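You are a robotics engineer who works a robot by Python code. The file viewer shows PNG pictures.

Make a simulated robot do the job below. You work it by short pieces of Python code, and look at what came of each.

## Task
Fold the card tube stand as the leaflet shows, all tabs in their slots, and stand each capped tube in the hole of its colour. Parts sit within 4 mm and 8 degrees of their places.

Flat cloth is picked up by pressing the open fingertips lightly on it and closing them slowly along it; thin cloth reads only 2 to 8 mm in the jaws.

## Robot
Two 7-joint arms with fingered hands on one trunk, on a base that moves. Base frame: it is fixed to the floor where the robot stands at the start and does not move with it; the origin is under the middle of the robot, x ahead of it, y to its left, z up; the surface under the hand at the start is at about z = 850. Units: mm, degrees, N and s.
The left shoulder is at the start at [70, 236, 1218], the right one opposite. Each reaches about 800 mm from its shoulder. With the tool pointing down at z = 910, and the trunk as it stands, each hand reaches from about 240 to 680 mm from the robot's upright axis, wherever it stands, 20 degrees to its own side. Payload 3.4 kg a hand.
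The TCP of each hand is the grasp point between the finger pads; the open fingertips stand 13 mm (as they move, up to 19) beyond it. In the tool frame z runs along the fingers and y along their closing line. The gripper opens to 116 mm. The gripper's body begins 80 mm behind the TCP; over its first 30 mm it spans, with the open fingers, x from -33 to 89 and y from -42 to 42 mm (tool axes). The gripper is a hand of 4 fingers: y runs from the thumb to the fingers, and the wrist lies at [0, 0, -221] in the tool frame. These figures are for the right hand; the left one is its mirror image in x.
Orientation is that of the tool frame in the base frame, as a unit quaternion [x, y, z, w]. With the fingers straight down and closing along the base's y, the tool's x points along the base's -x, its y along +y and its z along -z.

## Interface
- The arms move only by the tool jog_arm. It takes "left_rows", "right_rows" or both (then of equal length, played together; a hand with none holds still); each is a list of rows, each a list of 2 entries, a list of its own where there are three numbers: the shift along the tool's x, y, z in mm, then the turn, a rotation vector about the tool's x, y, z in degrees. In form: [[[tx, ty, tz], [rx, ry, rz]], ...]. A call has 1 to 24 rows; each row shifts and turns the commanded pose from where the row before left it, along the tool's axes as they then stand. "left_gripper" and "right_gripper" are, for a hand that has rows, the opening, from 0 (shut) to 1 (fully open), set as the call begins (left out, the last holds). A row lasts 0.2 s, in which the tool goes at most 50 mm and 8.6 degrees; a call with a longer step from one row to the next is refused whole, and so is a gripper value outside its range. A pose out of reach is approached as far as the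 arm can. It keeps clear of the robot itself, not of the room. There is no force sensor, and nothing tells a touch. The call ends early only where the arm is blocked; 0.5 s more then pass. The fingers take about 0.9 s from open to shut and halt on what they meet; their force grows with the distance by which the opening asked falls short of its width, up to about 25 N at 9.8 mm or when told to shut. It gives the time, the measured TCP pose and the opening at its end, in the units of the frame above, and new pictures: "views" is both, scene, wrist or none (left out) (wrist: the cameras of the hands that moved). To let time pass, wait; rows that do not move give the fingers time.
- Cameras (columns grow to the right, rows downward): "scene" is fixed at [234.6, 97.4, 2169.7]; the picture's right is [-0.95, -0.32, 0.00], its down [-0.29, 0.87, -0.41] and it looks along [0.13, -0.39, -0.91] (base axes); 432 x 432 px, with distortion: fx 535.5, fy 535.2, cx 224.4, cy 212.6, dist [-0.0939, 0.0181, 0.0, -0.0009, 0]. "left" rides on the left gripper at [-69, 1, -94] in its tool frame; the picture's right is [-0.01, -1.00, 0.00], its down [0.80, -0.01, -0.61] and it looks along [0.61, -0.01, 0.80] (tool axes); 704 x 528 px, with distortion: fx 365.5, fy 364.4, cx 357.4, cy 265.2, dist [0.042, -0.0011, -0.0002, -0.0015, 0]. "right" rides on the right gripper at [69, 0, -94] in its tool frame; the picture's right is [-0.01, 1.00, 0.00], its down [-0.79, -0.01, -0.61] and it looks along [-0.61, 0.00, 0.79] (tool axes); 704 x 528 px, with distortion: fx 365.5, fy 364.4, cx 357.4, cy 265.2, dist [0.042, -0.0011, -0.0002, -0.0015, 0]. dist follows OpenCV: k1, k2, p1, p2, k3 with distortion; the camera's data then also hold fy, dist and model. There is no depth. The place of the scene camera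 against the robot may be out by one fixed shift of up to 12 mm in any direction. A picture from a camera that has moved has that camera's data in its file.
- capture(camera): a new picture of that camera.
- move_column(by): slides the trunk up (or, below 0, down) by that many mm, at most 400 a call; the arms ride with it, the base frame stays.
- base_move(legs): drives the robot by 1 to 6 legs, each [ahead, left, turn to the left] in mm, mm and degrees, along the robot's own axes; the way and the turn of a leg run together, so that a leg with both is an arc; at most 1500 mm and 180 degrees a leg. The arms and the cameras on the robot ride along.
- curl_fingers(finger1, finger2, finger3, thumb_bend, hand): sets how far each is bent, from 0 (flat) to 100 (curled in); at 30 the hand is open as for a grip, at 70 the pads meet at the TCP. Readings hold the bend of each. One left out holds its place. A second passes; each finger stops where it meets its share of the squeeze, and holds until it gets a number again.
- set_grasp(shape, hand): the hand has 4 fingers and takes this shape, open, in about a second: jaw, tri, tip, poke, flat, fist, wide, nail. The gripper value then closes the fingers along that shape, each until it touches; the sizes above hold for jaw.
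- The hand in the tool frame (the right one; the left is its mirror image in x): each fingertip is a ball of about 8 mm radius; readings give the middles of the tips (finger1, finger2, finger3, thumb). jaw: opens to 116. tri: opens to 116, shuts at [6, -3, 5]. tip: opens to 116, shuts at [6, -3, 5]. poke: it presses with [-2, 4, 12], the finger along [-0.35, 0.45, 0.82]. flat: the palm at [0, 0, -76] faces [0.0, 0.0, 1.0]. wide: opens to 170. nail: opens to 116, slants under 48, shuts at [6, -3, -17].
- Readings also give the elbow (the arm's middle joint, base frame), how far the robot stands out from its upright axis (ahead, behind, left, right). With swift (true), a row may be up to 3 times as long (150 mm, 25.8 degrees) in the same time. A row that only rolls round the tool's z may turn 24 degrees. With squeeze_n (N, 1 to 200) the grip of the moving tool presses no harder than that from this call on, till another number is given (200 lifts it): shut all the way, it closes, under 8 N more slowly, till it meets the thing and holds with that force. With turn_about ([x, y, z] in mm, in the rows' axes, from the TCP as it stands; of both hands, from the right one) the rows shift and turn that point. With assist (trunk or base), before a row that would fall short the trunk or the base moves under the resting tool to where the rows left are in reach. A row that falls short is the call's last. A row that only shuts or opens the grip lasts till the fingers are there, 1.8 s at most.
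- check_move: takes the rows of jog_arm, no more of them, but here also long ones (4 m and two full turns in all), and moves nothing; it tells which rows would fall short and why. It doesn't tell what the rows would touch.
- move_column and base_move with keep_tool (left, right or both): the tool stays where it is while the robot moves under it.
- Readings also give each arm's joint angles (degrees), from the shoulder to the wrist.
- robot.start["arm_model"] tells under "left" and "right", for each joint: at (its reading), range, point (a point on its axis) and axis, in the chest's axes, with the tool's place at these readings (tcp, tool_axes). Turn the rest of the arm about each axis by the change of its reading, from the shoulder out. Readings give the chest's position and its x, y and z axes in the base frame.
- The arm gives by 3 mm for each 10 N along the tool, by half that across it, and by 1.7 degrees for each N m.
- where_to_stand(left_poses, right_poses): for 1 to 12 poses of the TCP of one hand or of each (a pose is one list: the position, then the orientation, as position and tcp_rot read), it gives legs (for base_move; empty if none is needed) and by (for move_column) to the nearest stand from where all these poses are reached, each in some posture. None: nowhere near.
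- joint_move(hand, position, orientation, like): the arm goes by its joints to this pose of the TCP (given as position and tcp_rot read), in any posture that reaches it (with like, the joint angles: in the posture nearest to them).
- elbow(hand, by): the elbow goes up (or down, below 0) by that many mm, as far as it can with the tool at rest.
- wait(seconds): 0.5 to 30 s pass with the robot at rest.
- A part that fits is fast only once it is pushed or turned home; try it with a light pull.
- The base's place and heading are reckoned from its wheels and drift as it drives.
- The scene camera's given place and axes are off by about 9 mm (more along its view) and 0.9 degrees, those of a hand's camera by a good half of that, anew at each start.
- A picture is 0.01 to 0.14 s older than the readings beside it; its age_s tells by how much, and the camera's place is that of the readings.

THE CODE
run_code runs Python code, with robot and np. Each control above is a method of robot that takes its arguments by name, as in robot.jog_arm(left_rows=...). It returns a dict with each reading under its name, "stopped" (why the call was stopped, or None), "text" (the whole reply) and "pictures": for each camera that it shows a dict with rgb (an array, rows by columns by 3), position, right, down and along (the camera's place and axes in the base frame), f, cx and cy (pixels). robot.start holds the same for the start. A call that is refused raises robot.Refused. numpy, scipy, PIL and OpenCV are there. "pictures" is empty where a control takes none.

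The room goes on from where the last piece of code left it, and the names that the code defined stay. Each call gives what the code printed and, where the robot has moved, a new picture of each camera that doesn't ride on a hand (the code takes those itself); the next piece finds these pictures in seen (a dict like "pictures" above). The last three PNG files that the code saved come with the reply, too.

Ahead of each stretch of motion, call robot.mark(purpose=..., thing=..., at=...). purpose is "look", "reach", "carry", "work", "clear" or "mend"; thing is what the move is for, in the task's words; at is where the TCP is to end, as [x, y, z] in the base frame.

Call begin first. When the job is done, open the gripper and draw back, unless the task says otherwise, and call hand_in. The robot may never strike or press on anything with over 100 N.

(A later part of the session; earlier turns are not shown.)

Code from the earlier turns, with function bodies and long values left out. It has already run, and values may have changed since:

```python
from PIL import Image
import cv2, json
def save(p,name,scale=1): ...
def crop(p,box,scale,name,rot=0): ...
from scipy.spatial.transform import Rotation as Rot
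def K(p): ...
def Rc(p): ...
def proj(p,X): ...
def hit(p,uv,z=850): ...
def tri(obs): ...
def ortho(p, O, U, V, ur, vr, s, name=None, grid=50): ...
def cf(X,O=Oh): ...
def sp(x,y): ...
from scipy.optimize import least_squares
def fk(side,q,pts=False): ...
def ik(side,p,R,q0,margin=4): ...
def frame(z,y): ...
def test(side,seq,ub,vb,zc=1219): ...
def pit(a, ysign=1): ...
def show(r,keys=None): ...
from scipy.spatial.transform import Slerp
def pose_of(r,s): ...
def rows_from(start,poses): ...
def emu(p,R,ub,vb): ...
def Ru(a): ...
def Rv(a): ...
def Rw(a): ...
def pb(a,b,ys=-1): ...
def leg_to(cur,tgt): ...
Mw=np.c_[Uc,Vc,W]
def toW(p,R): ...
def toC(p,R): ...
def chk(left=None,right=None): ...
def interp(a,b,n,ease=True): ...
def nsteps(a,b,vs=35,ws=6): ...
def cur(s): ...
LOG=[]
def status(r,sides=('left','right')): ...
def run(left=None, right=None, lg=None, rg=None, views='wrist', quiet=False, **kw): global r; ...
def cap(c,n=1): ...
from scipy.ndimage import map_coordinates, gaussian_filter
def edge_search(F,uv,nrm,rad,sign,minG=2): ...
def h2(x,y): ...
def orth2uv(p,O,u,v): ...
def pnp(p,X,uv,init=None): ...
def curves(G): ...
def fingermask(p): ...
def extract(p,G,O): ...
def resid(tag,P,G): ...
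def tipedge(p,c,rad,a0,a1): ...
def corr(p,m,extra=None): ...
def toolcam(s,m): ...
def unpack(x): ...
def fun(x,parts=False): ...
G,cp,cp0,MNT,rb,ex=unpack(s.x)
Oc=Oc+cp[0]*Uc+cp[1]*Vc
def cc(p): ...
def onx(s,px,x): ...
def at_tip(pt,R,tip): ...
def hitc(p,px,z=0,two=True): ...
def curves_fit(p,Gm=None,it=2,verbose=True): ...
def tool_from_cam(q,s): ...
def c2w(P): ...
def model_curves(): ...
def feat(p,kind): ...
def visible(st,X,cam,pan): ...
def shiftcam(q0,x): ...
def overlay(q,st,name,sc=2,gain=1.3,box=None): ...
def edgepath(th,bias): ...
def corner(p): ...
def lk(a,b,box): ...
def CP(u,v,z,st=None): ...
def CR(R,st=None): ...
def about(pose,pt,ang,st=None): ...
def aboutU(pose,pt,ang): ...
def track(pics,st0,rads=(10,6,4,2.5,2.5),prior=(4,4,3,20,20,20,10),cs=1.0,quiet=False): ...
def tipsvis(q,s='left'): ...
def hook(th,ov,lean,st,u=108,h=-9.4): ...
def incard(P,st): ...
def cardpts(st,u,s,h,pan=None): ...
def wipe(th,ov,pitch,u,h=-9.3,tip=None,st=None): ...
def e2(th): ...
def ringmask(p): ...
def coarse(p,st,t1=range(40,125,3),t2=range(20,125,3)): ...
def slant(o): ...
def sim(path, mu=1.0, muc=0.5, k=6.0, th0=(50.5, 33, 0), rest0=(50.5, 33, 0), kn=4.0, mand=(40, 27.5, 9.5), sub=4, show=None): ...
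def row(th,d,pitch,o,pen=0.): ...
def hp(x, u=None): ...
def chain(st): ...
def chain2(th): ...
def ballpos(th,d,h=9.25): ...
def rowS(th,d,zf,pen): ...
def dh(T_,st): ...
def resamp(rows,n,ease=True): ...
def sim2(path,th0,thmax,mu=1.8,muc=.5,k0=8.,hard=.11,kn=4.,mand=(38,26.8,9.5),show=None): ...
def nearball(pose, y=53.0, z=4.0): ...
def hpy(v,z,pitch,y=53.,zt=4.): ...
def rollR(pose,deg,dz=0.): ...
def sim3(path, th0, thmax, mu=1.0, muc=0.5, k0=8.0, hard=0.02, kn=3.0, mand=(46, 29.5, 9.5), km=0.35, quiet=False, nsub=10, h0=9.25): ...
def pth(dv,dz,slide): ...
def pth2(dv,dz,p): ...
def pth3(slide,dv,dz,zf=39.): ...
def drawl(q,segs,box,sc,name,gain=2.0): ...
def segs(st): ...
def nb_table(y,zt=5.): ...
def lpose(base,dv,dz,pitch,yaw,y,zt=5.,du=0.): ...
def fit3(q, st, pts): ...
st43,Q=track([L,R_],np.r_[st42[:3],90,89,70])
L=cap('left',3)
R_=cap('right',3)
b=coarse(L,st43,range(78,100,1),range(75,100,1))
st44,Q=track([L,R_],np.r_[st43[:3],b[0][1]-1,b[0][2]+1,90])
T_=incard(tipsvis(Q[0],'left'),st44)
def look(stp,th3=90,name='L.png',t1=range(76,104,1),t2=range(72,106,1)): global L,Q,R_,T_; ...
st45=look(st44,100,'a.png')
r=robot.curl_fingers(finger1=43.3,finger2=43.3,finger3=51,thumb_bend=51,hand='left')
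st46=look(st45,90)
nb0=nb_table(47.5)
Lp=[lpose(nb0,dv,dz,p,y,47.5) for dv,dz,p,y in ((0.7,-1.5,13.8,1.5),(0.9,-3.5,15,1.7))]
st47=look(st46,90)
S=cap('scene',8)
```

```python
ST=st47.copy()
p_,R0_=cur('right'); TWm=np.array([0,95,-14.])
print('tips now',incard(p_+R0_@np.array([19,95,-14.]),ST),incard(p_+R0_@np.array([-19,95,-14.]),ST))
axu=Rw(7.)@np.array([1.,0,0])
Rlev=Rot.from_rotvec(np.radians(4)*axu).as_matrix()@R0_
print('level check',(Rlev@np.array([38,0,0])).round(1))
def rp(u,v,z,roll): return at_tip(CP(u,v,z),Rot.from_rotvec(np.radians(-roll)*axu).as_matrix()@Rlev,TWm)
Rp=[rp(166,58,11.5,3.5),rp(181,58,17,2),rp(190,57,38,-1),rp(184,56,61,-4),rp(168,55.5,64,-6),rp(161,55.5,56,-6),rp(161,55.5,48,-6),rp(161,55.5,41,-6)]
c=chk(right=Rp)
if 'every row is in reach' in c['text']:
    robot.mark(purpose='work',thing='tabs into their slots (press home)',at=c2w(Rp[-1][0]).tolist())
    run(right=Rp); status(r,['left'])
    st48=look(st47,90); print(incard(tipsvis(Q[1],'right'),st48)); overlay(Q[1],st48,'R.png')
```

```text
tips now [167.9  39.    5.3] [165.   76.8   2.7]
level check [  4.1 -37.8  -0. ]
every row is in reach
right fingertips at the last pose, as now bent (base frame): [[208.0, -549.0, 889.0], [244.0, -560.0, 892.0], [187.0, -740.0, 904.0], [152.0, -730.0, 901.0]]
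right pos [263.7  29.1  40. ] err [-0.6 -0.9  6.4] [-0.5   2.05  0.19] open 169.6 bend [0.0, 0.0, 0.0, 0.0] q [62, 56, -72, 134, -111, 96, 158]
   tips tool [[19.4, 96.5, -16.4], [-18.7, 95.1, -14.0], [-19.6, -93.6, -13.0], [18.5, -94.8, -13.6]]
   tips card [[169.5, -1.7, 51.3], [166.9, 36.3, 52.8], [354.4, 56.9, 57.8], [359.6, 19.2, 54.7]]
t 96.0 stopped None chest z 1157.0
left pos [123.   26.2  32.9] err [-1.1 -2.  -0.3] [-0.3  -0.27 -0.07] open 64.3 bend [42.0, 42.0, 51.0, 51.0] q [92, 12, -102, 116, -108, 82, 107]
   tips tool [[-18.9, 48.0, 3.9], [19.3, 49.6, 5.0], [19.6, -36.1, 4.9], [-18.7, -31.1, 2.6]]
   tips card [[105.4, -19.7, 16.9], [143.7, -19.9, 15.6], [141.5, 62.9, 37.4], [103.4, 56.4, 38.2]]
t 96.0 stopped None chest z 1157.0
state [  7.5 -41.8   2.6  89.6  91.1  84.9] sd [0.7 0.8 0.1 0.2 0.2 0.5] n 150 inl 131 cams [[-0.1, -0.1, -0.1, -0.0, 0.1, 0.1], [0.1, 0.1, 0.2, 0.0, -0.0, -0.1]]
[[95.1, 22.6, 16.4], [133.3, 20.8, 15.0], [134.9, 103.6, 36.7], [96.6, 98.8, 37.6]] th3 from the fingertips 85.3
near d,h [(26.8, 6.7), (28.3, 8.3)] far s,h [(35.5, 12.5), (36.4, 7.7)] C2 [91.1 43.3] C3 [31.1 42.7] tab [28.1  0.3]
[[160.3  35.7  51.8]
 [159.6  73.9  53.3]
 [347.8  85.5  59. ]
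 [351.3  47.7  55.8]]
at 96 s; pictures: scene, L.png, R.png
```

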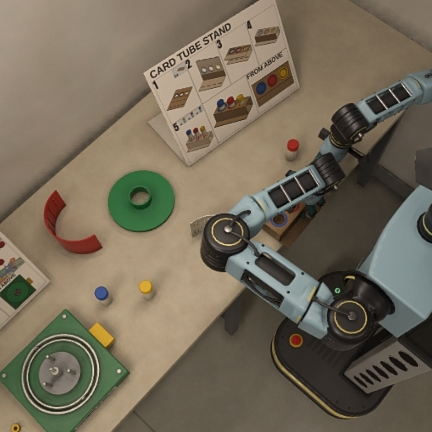

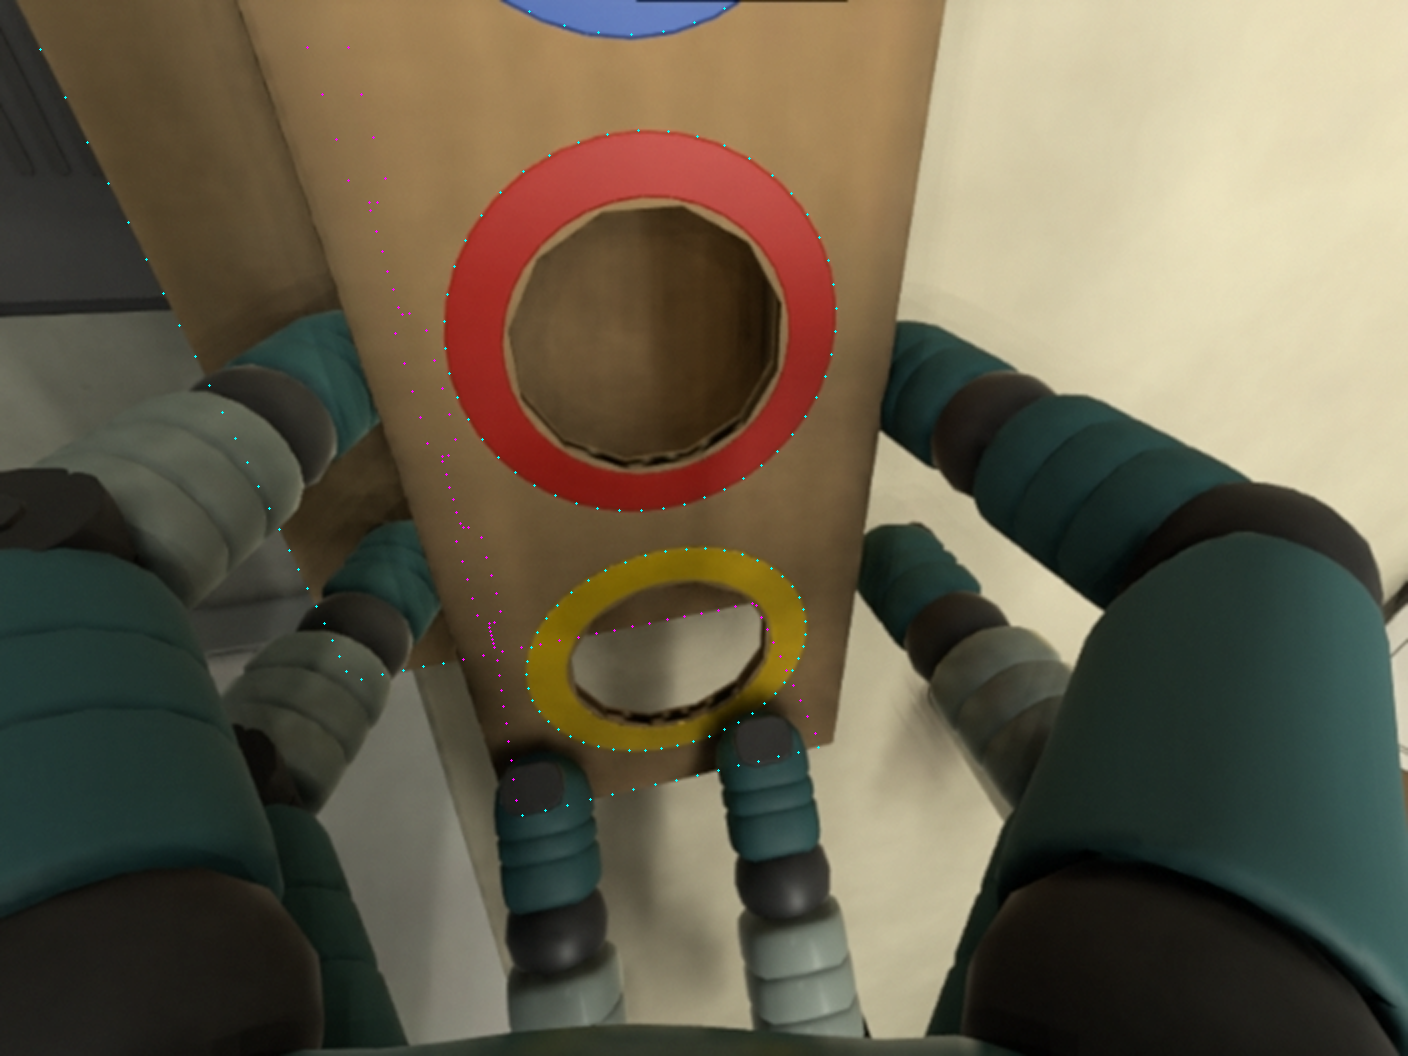

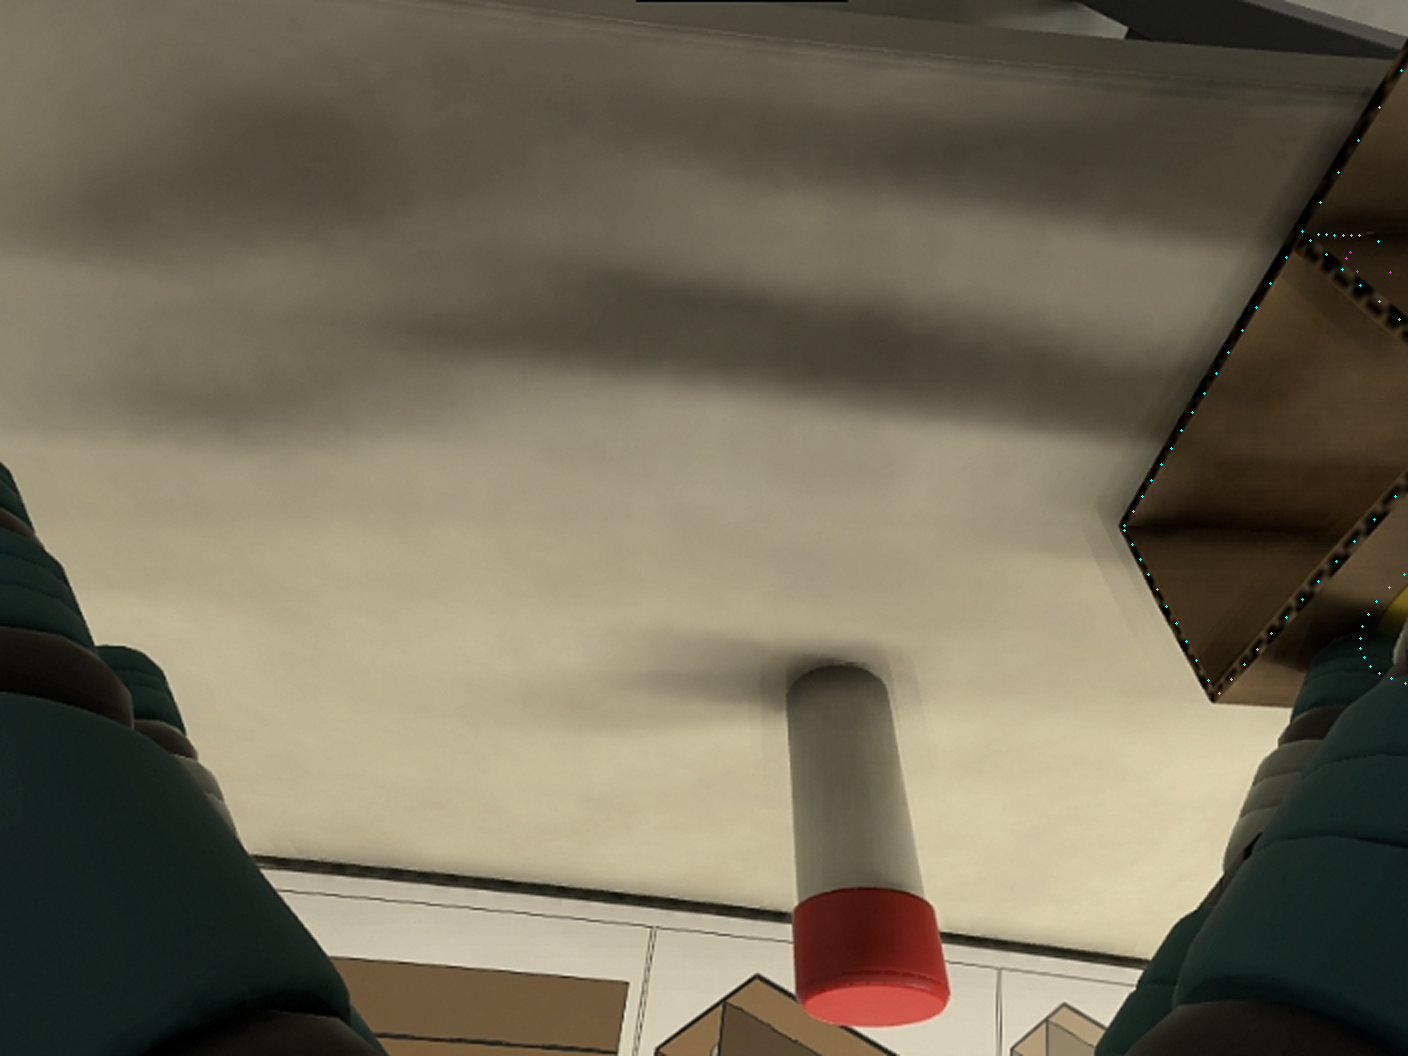

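```python
R48,Q48=R_,Q
a=drawl(Q[1],[],(600,60,704,200),7,None,2.5)
ST=st48.copy()
pr,Rr_=cur('right'); pl,Rl_=cur('left')
Rp=[(pr+[1,0,14],Rr_),(pr+[4,0,26],Rr_),(pr+[6,0,31],Rr_),(pr+[6,0,31],Rr_)]
Lp=[(pl+[0,0,z],Rl_) for z in (0,1,5,8.5)]
robot.mark(purpose='work',thing='card tube stand (light pull on the tabs)',at=c2w(Lp[-1][0]).tolist())
run(left=Lp,right=Rp)
L=cap('left',3);R_=cap('right',3)
b_=drawl(cc(R_),[],(580,100,684,240),7,None,2.5)
Image.fromarray(np.hstack([a,b_])).save('a.png'); save(L,'L.png',2); save(R_,'R.png',2)
```

```text
left pos [123.3  26.8  42.1] err [-0.8 -1.4  0.4] [-0.14 -0.23 -0.16] open 64.1 bend [42.0, 42.0, 51.0, 51.0] q [93, 13, -101, 116, -107, 83, 107]
   tips tool [[-18.9, 48.0, 3.9], [19.3, 49.6, 5.0], [19.6, -36.1, 4.9], [-18.7, -31.1, 2.6]]
   tips card [[105.6, -19.1, 26.0], [143.9, -19.3, 24.6], [141.9, 63.5, 46.7], [103.7, 57.0, 47.5]]
right pos [269.   29.4  64.5] err [-1.3 -0.5 -0.1] [-0.23  0.11  0.2 ] open 169.6 bend [0.0, 0.0, 0.0, 0.0] q [65, 55, -70, 134, -107, 101, 159]
   tips tool [[19.4, 95.2, -13.5], [-19.0, 94.0, -12.3], [-19.6, -93.6, -13.0], [18.5, -94.8, -13.6]]
   tips card [[175.9, -1.1, 69.7], [173.0, 37.2, 72.5], [359.0, 57.1, 85.5], [364.4, 19.5, 82.4]]
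t 98.0 stopped None chest z 1156.9
at 98 s; pictures: scene, a.png, L.png, R.png
```

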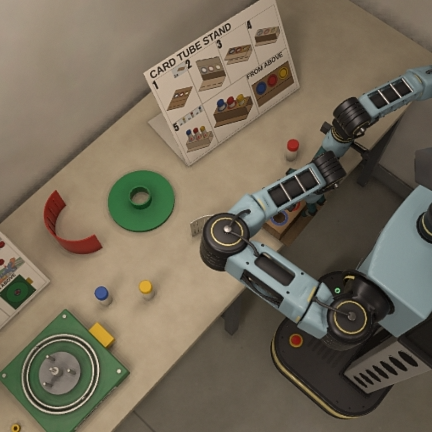

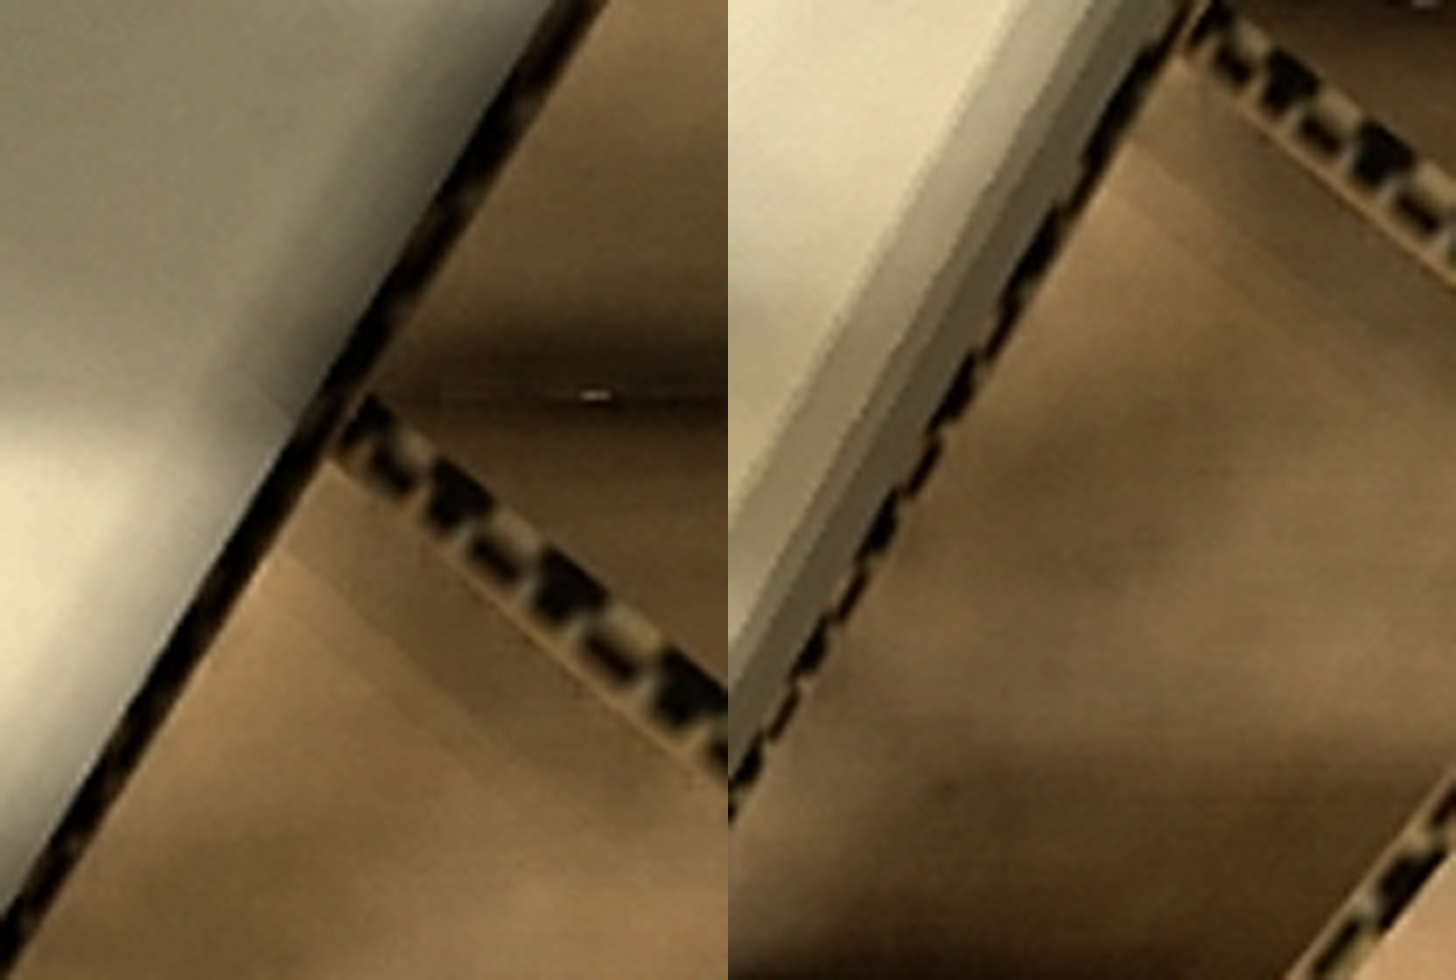

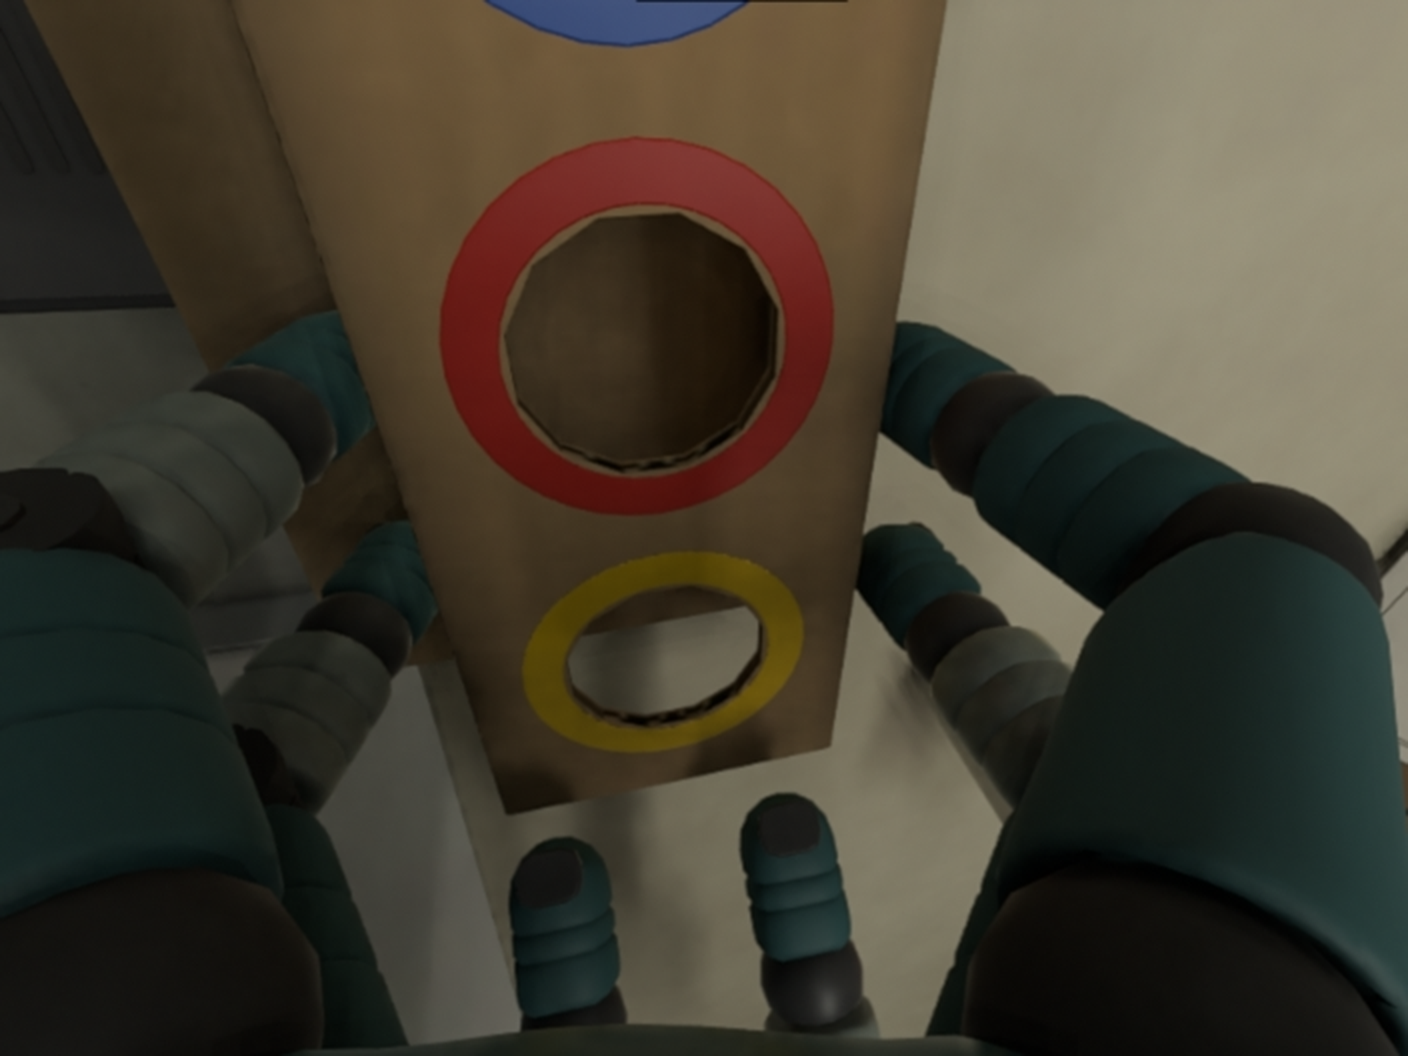

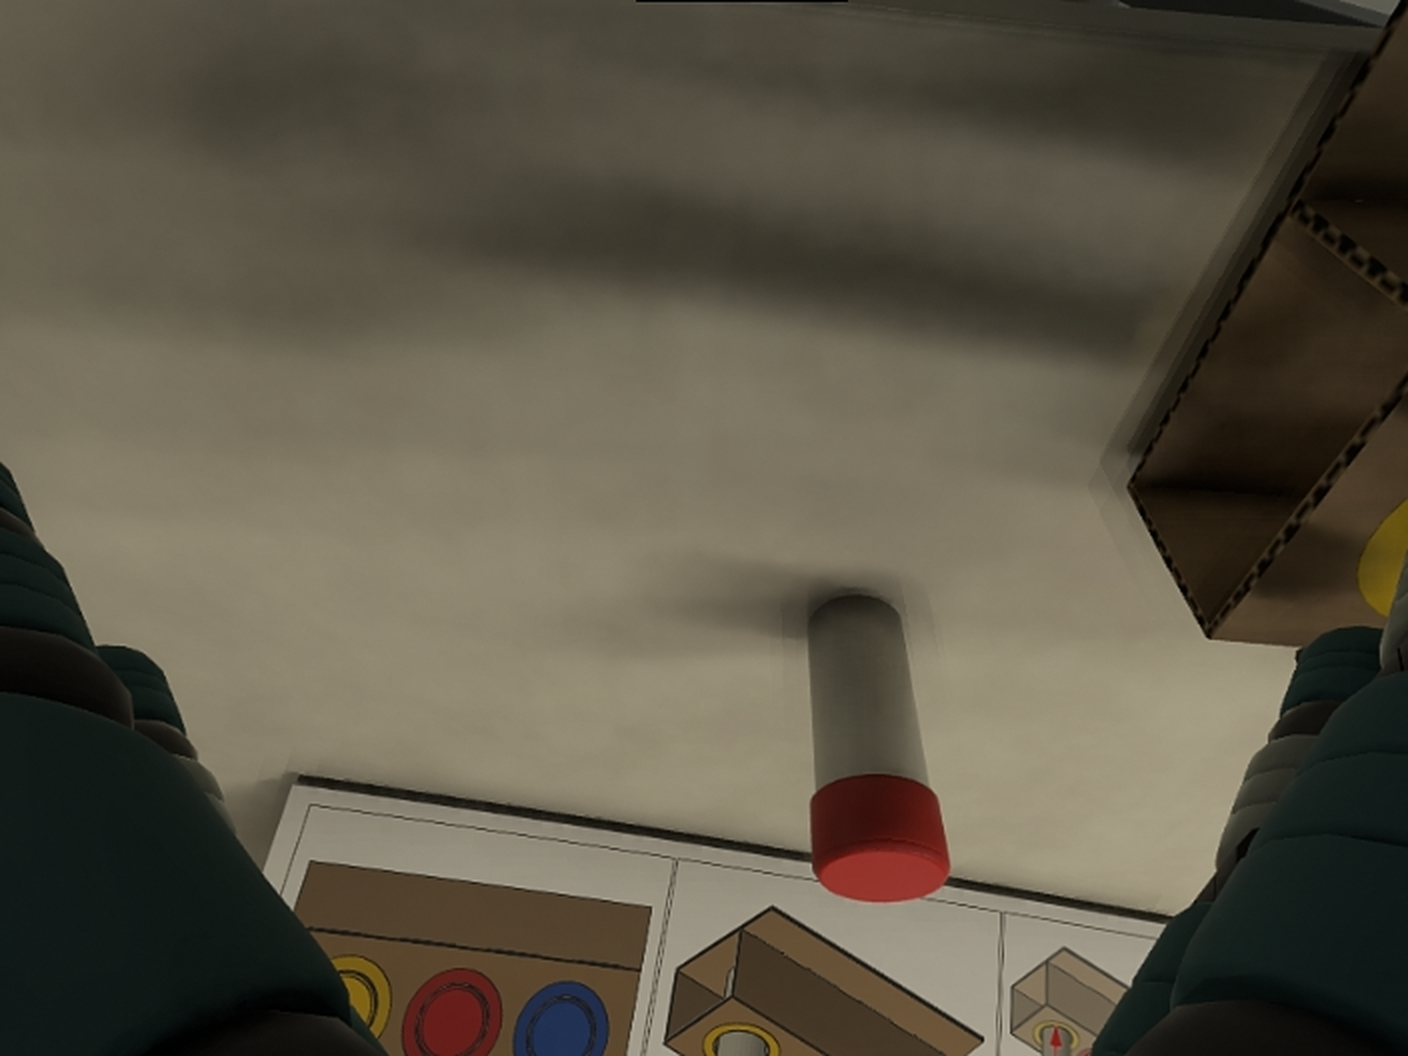

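```python
c0=np.array([85+ST[0],60+ST[1],0]); c1=np.array([86.,62,0])
def mvbox(t,dz):
    Rz=Rw(-ST[2]*t); return (c0+(c1-c0)*t+Rz@(pl-c0)+[0,0,dz],Rz@Rl_)
Lp=[mvbox(t,dz) for t,dz in ((.2,9),(.55,9),(.88,7),(1,3),(1,-0.3))]
robot.mark(purpose='carry',thing='card tube stand',at=c2w(Lp[-1][0]).tolist())
run(left=Lp)
robot.mark(purpose='clear',thing='card tube stand',at=c2w(Lp[-1][0]).tolist())
p_,R0_=cur('left')
run(left=[(p_+R0_@np.array([0,1.5,-1]),R0_),(p_+R0_@np.array([0,3,-4]),R0_)],lg=88/116,squeeze_n=200)
L=cap('left',3);R_=cap('right',3)
b=coarse(L,np.r_[1,2,0],range(60,104,1),range(72,120,1)); print(b)
st49,Q=track([L,R_],np.r_[1,2,0,b[0][1],b[0][2],b[0][1]]); st49,Q=track([L,R_],st49,rads=(4,2.5,2.5))
overlay(Q[0],st49,'L.png'); overlay(Q[1],st49,'R.png'); T_=incard(tipsvis(Q[0],'left'),st49); print(T_); dh(T_,st49)
```

```text
left pos [117.8  69.3  32. ] err [-0.1 -1.3 -0.9] [-0.11 -0.   -0.4 ] open 64.0 bend [42.0, 42.0, 51.0, 51.0] q [92, 14, -102, 110, -108, 80, 97]
   tips tool [[-18.9, 48.0, 3.9], [19.3, 49.6, 5.0], [19.6, -36.1, 4.9], [-18.7, -31.1, 2.6]]
   tips card [[97.8, 24.3, 15.9], [136.0, 22.2, 14.4], [138.2, 105.0, 36.5], [99.8, 100.4, 37.5]]
t 99.5 stopped None chest z 1157.0
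left pos [117.3  63.4  34.9] err [-0.5 -3.2 -1.1] [-0.01 -0.09 -0.25] open 89.1 bend [36.0, 35.0, 40.0, 42.0] q [92, 15, -102, 111, -108, 80, 98]
   tips tool [[-19.5, 56.5, 4.1], [18.6, 58.1, 5.8], [18.6, -50.3, 5.1], [-18.8, -50.5, 4.4]]
   tips card [[96.8, 10.3, 16.3], [134.8, 8.4, 14.3], [137.0, 112.9, 43.0], [99.6, 113.7, 43.7]]
t 100.5 stopped None chest z 1156.9
[(np.int64(80), 94, 81), (np.int64(80), 94, 80), (np.int64(80), 94, 79)]
state [ 3.1  0.  -0.5 89.7 90.8 87.2] sd [0.7 0.7 0.1 0.2 0.2 0.3] n 203 inl 167 cams [[0.6, -0.1, -0.8, -0.0, 0.0, 0.0], [-0.8, 0.2, -0.9, 0.1, 0.0, 0.0]]
state [ 3.2 -0.  -0.5 89.6 90.8 87.1] sd [0.7 0.7 0.1 0.2 0.2 0.3] n 204 inl 168 cams [[0.8, -0.1, -0.8, -0.0, 0.0, 0.0], [-0.8, 0.1, -0.9, 0.1, -0.0, 0.0]]
[[ 93.9  13.4  15.8]
 [132.   11.9  13.7]
 [133.1 116.5  42.5]
 [ 95.7 116.8  43.3]]
near d,h [(27.8, 16.5), (30.0, 17.9)] far s,h [(41.4, 25.4), (42.2, 25.7)] C2 [91.1 43.3] C3 [31.1 42.9] tab [29.2  0.4]
at 101 s; pictures: scene, L.png, R.png
```

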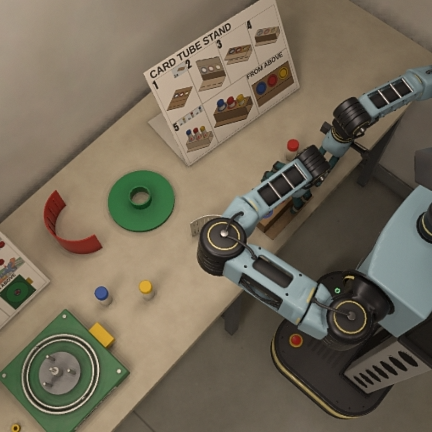

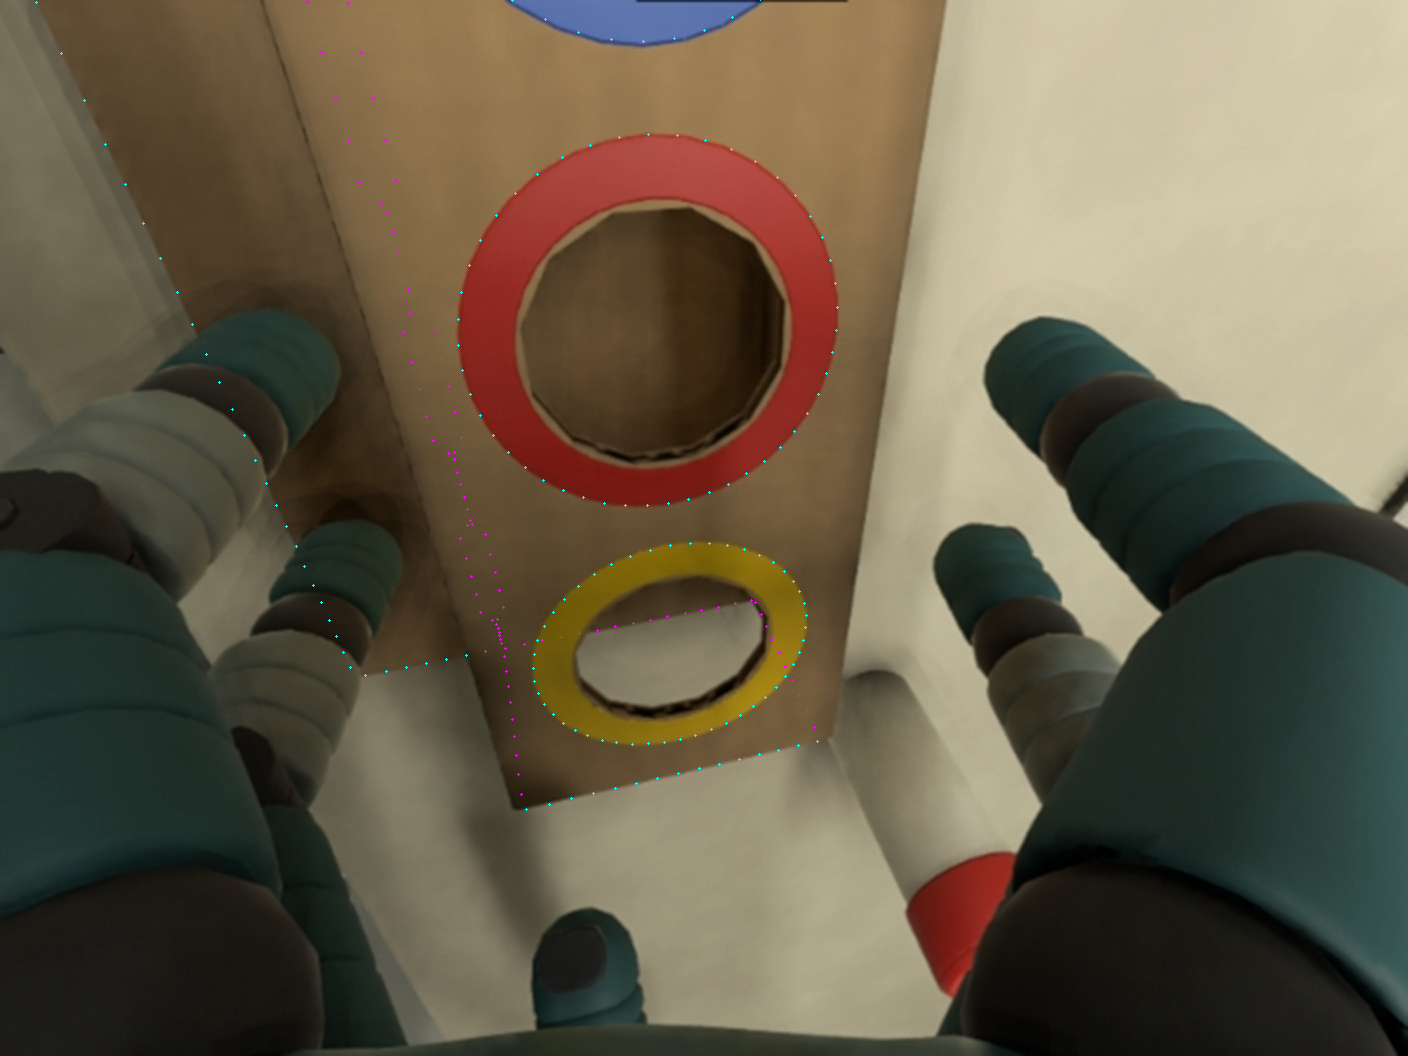

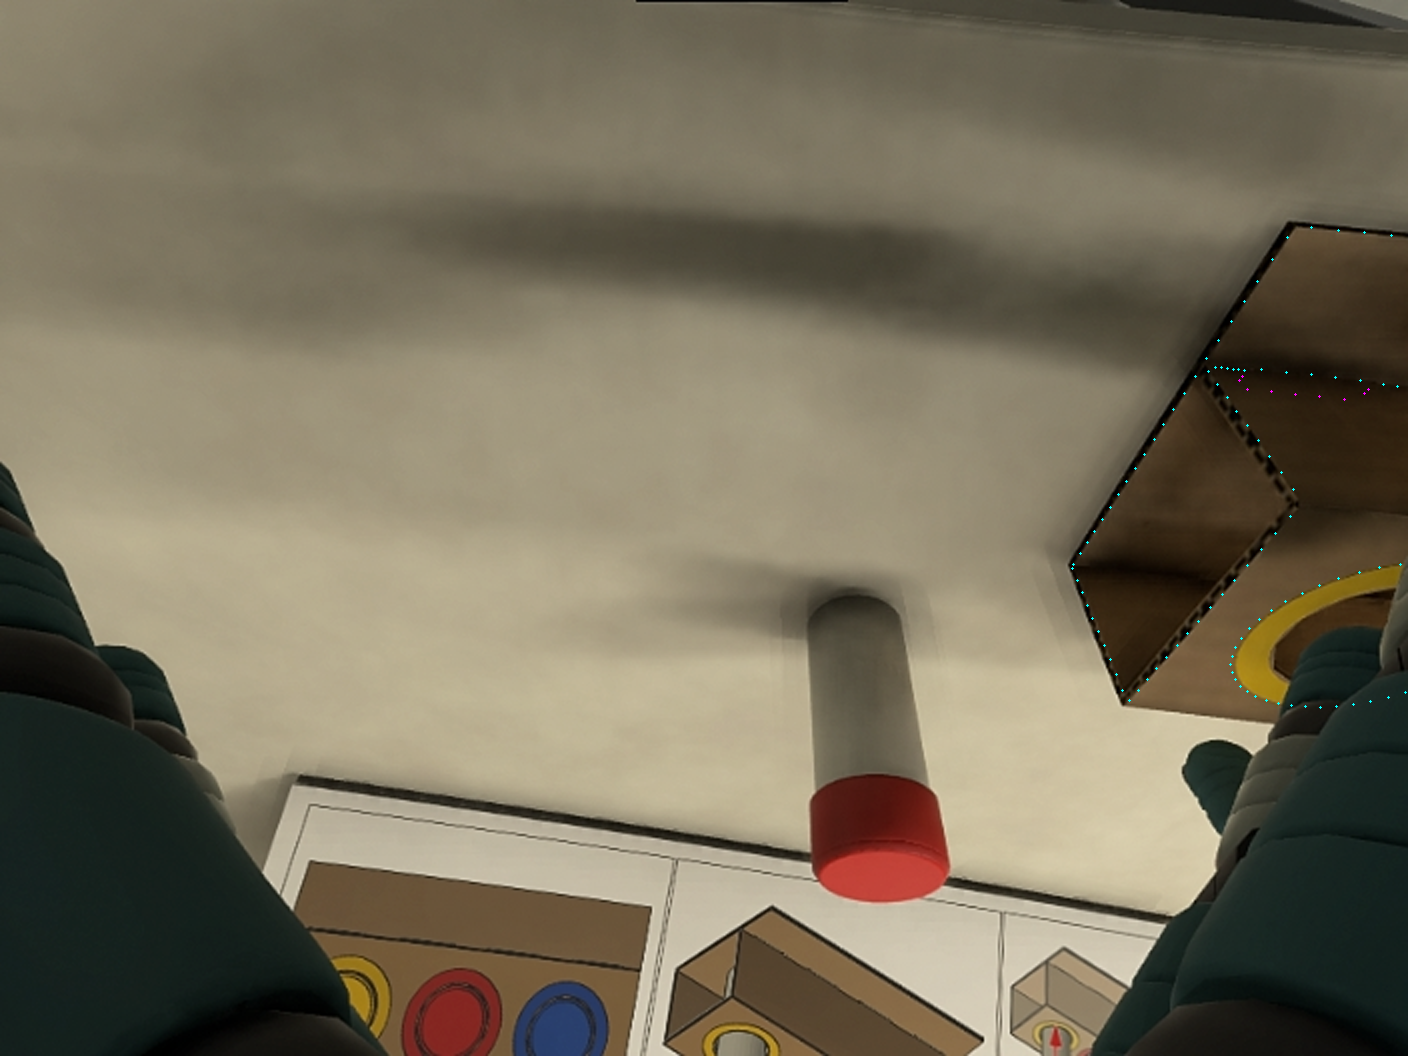

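```python
from scipy.ndimage import map_coordinates
ST=st49.copy()
def colfeat(p,k):
    a=gaussian_filter(p['rgb'].astype(float),(.6,.6,0))+1; R,Gc,B=a[...,0],a[...,1],a[...,2]; s=R+Gc+B
    return {'r':(R-Gc)/s/.45,'y':((R+Gc)/2-B)/s/.40,'b':(B-R)/s/.33+.15}[k]
def capcontour(p,k,near,th=.55,dil=7):
    F=colfeat(p,k); n,lab,stt,cen=cv2.connectedComponentsWithStats((F>th).astype(np.uint8))
    ok=[i for i in range(1,n) if stt[i,4]>120]; i=min(ok,key=lambda i:np.linalg.norm(cen[i]-near))
    m=(lab==i).astype(np.uint8); cs=max(cv2.findContours(m,cv2.RETR_EXTERNAL,cv2.CHAIN_APPROX_NONE)[0],key=len)[:,0].astype(float)
    g=gaussian_filter(m.astype(float),2); gy,gx=np.gradient(g); ii=cs.astype(int); nn=-np.c_[gx[ii[:,1],ii[:,0]],gy[ii[:,1],ii[:,0]]]; nn/=np.linalg.norm(nn,axis=1,keepdims=True)+1e-9
    a=p['rgb'].astype(float); out=[]
    for c,n_ in zip(cs,nn):
        t=np.arange(-4,4.01,.25); X=c+t[:,None]*n_
        if X.min()<2 or X[:,0].max()>701 or X[:,1].max()>525: continue
        V=np.stack([map_coordinates(a[...,j],X[:,::-1].T,order=1) for j in range(3)],1); i0,i1=V[:4].mean(0),V[-4:].mean(0)
        if i1[1]>i1[0] or i1.sum()<70: continue   # finger
        w=(V-i0)@(i1-i0)/((i1-i0)@(i1-i0)); j=np.argmax(w>.5)
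        if j>0: out.append(c+n_*(t[j-1]+.25*(.5-w[j-1])/(w[j]-w[j-1])))
    return np.array(out)
def raysT(q,uv):
    uv=np.asarray(uv,float).reshape(-1,1,2); K=np.array([[q['f'],0,q['cx']],[0,q['fy'],q['cy']],[0,0,1]]); xy=cv2.undistortPoints(uv,K,np.array(q['dist'],float))[:,0]
    d=np.c_[xy,np.ones(len(xy))]@Rc(q)@Mw; return Mw.T@(q['position']-Oc),d/np.linalg.norm(d,axis=1,keepdims=True)
def silh(o,d,base,axis,r_,z1,z2,bev=0.):
    c=base+axis*(z1+z2)/2; t=(d@(c-o))[:,None]+np.linspace(-1,1,241)*(r_+(z2-z1)/2+3); X=o+t[...,None]*d[:,None]-base
    h=X@axis; rad=np.linalg.norm(X-h[...,None]*axis,axis=-1); bv=np.where(h>(z1+z2)/2,bev,0.)
    a=rad-r_+bv; b=np.abs(h-(z1+z2)/2)-(z2-z1)/2+bv
    return (np.hypot(np.maximum(a,0),np.maximum(b,0))+np.minimum(np.maximum(a,b),0)-bv).min(1)
Ls=[p for p in LOG if p['cam']=='left']; Rs_=[p for p in LOG if p['cam']=='right']
X0=np.array([223.5,123,64]); obs=[]
L31=[p for p in Ls if abs(incard(Mw.T@(p['position']-Oc),ST)[2]-198)<25 and (Mw.T@(p['position']-Oc))[1]>150]
for q in [Q[1],Q48[1]]+[cc(p) for p in L31]:
    e=capcontour(q,'r',proj(q,c2w(X0))); obs.append(raysT(q,e)); print(q['cam'],len(e),obs[-1][0].round(0))
Z=np.array([0,0,1.])
s=least_squares(lambda x:np.concatenate([silh(o,d,np.r_[x[:2],0],Z,x[2],x[3],x[4],x[5]) for o,d in obs]),[223.5,123,15,54,74,1.5],loss='soft_l1',f_scale=.3); print(s.x.round(2),s.fun.std())
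for o,d in obs:
    s1=least_squares(lambda x:silh(o,d,np.r_[x[:2],0],Z,x[2],x[3],s.x[4],s.x[5]),s.x[:4],loss='soft_l1',f_scale=.3); print(s1.x.round(2),s1.fun.std().round(2))
crop(Q[1],(380,270,500,470),6,'a.png')
print([cardpts(ST,u,G['vh'],-1.25,2).round(1) for u in (32.7,85.1,137.5)])
```

```text
right 206 [273. -45. 144.]
right 234 [270. -49. 121.]
left 139 [ 12. 218. 183.]
left 140 [ 36. 181. 198.]
[223.74 122.69  15.23  58.42  74.66  -4.81] 0.6381290535227565
[224.44 122.44  15.2   58.34] 0.12
[222.19 127.18  15.92  57.34] 0.21
[222.94 122.71  14.84  58.24] 0.95
[223.37 122.84  15.13  58.65] 0.12
[array([35.9, 62.1, 44.4]), array([88.3, 61.6, 44.4]), array([140.7,  61.2,  44.4])]
at 101 s; pictures: a.png
```

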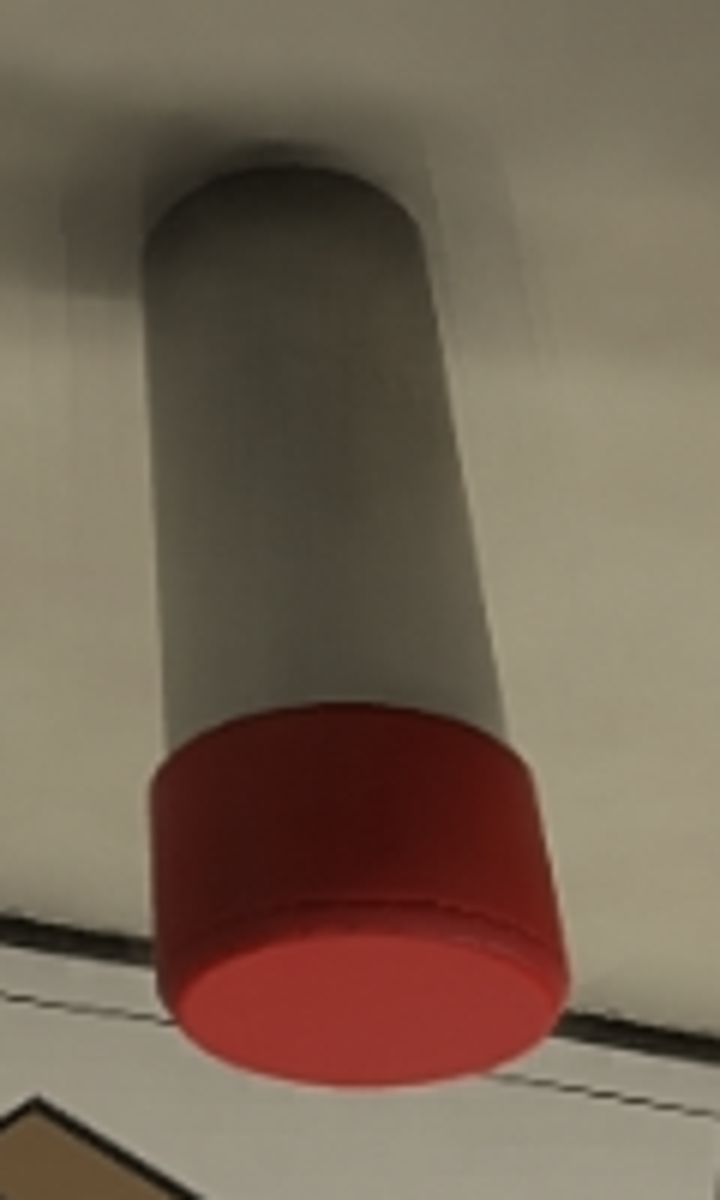

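```python
s=least_squares(lambda x:np.concatenate([silh(o,d,np.r_[x[:2],0],Z,x[2],x[3],x[4],2.) for o,d in (obs[0],obs[3])]),[223.5,123,15,58,75],loss='soft_l1',f_scale=.3); print(s.x.round(2),s.fun.std())
RED=s.x[:2].copy(); CAP=s.x[2:].copy()
S=cap('scene',8); qs=cc(S) if 'scene' in MNT else S
F={k:colfeat(S,k) for k in 'ryb'}
est={}
for k,px in (('r',(293,146)),('y',(146,287)),('b',(101,293))):
    x0,y0=px; w=np.clip(F[k][y0-10:y0+11,x0-10:x0+11]-.45,0,.2); yy,xx=np.mgrid[-10:11,-10:11]; c=np.array([x0+(w*xx).sum()/w.sum(),y0+(w*yy).sum()/w.sum()])
    o,d=raysT(qs,c); est[k]=(o+d[0]*(70-o[2])/d[0,2])[:2]; print(k,c.round(1),est[k].round(1))
dS=RED-est['r']; YEL=est['y']+dS; BLU=est['b']+dS; print(YEL.round(1),BLU.round(1))
print(cur('right')[1].round(2))
RV=lambda yaw: Rw(yaw)@frame([0,0,-1],[-1,0,0])
LV=lambda yaw: Rw(yaw)@pit(0,-1)
H={k:cardpts(ST,u,G['vh'],-1.25,2) for k,u in (('b',32.7),('r',85.1),('y',137.5))}
for yaw in (7,30):
    print('right yaw',yaw); chk(right=[(np.r_[RED,105],RV(yaw)),(np.r_[RED,71],RV(yaw)),(np.r_[RED,135],RV(yaw)),(np.r_[H['r'][:2],135],RV(yaw)),(np.r_[H['r'][:2],74],RV(yaw))])
for yaw in (0,25):
    print('left yaw',yaw); chk(left=[(np.r_[100,70,140],LV(0)),(np.r_[YEL,110],LV(yaw)),(np.r_[YEL,71],LV(yaw)),(np.r_[YEL,185],LV(yaw)),(np.r_[H['y'][:2],135],LV(0)),(np.r_[H['y'][:2],74],LV(0)),(np.r_[H['y'][:2],135],LV(0)),(np.r_[BLU,120],LV(yaw)),(np.r_[BLU,71],LV(yaw)),(np.r_[BLU,185],LV(yaw)),(np.r_[H['b'][:2],135],LV(0))])
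```

```text
[224.3  122.65  15.23  58.16  75.14] 0.1311781433594542
r [292.6 144.9] [255.7 134.9]
y [145.3 286.8] [-291.8  151.8]
b [101.1 293. ] [-374.4  220.6]
[-323.2  139.5] [-405.9  208.4]
[[ 0.11 -0.99  0.06]
 [-0.99 -0.1   0.11]
 [-0.1  -0.07 -0.99]]
right yaw 7
right hand would fall short: row 4, 5 (row 4: the arm would meet the other arm; short by 75.0 mm and 0.0 degrees; the last pose is in reach with the trunk moved by -250.0 mm; with assist the robot looks for a place from which the rows are in reach)
right fingertips at the last pose, as now bent (base frame): [[305.0, -401.0, 938.0], [341.0, -412.0, 937.0], [289.0, -593.0, 936.0], [253.0, -583.0, 937.0]]
right yaw 30
right hand would fall short: row 4, 5 (row 4: the arm would meet the other arm; short by 85.0 mm and 0.0 degrees; the last pose is in reach with the trunk moved by -250.0 mm; with assist the robot looks for a place from which the rows are in reach)
right fingertips at the last pose, as now bent (base frame): [[267.0, -405.0, 938.0], [304.0, -402.0, 937.0], [327.0, -588.0, 936.0], [290.0, -594.0, 937.0]]
left yaw 0
every row is in reach
left fingertips at the last pose, as now bent (base frame): [[273.0, -409.0, 980.0], [257.0, -444.0, 979.0], [357.0, -487.0, 979.0], [371.0, -453.0, 980.0]]
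left yaw 25
every row is in reach
left fingertips at the last pose, as now bent (base frame): [[273.0, -409.0, 980.0], [257.0, -444.0, 979.0], [357.0, -487.0, 979.0], [372.0, -453.0, 980.0]]
at 101 s; pictures: scene
```

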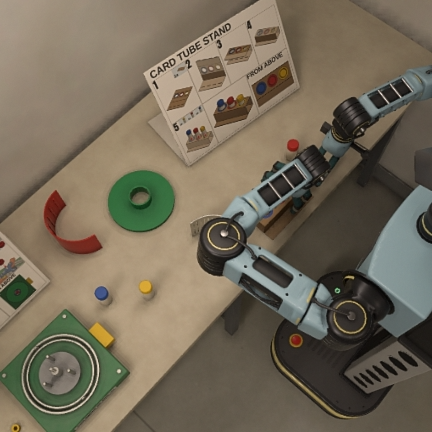

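```python
def smooth(poses,n=None,vs=42,ws=7):
    # spline through the poses (first = where the hand is), eased, as rows
    P=np.array([p for p,_ in poses],float); rots=Rot.from_matrix([R for _,R in poses])
    dl=np.maximum(np.linalg.norm(np.diff(P,axis=0),axis=1),np.degrees((rots[:-1].inv()*rots[1:]).magnitude())*vs/ws); s=np.r_[0,np.cumsum(np.maximum(dl,1e-3))]
    from scipy.interpolate import PchipInterpolator
    cs=PchipInterpolator(s,P); sl=Slerp(s,rots)
    if n is None: n=int(np.ceil(s[-1]/vs+1.0))
    w=np.ones(n); 
    if n>2: w[0]=.6; w[-1]=.45
    t=np.clip(np.cumsum(w)/w.sum()*s[-1],0,s[-1])
    return [(cs(x),sl(x).as_matrix()) for x in t]
YL=15.
pl,Rl_=cur('left')
Lp=smooth([(pl,Rl_),(pl+[-1,-2,50],Rw(0)@pit(11,-1)),(np.array([85,68,124.]),Rw(1)@pit(5,-1)),(np.array([-20,85,132.]),LV(5)),(np.array([-240,125,132.]),LV(12)),(np.r_[YEL,112],LV(YL))])
pr,Rr_=cur('right')
Rp=[(pr,Rr_)]*2+smooth([(pr,Rr_),(np.array([258,60,100.]),Rw(12)@Ru(3)@RV(0)),(np.r_[RED,106],RV(20))],n=7)
print(len(Lp),len(Rp)); Rp=Rp+[Rp[-1]]*(len(Lp)-len(Rp))
c=chk(left=Lp,right=Rp)
if 'short' not in c['text']:
    robot.mark(purpose='reach',thing='red tube (right hand) and yellow tube (left hand)',at=c2w(np.r_[YEL,71]).tolist())
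    run(left=Lp,right=Rp,rg=44/170)
    L=cap('left',3);R_=cap('right',3); save(L,'L.png',2); save(R_,'R.png',2)
```

```text
14 9
every row is in reach
left fingertips at the last pose, as now bent (base frame): [[478.0, -123.0, 956.0], [471.0, -161.0, 955.0], [579.0, -177.0, 955.0], [584.0, -140.0, 956.0]]
right fingertips at the last pose, as now bent (base frame): [[286.0, -550.0, 969.0], [324.0, -553.0, 968.0], [313.0, -741.0, 968.0], [276.0, -740.0, 969.0]]
left pos [-326.3  141.7  110.6] err [-3.   2.2 -1.4] [ 0.11 -0.31 -0.08] open 89.1 bend [40.0, 40.0, 40.0, 39.0] q [93, 73, -89, 91, -89, 93, 33]
   tips tool [[-19.2, 52.2, 4.5], [19.3, 51.8, 4.1], [19.6, -51.9, 4.9], [-18.1, -51.9, 5.5]]
   tips card [[-331.3, 86.3, 106.0], [-294.2, 96.6, 106.6], [-320.7, 196.9, 105.8], [-357.1, 187.2, 105.0]]
right pos [222.6 119.9 106.3] err [-1.7 -2.8  0.3] [-0.11 -0.04 -0.24] open 43.3 bend [55.0, 55.0, 55.0, 55.0] q [76, 38, -71, 106, -98, 103, 135]
   tips tool [[19.3, 29.2, 5.6], [-19.3, 30.3, 5.7], [-18.7, -29.7, 5.1], [17.9, -30.6, 5.3]]
   tips card [[201.7, 91.8, 100.7], [187.6, 127.8, 100.6], [244.3, 147.5, 101.2], [257.5, 113.4, 101.0]]
t 104.6 stopped None chest z 1160.3
at 105 s; pictures: scene, L.png, R.png
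```

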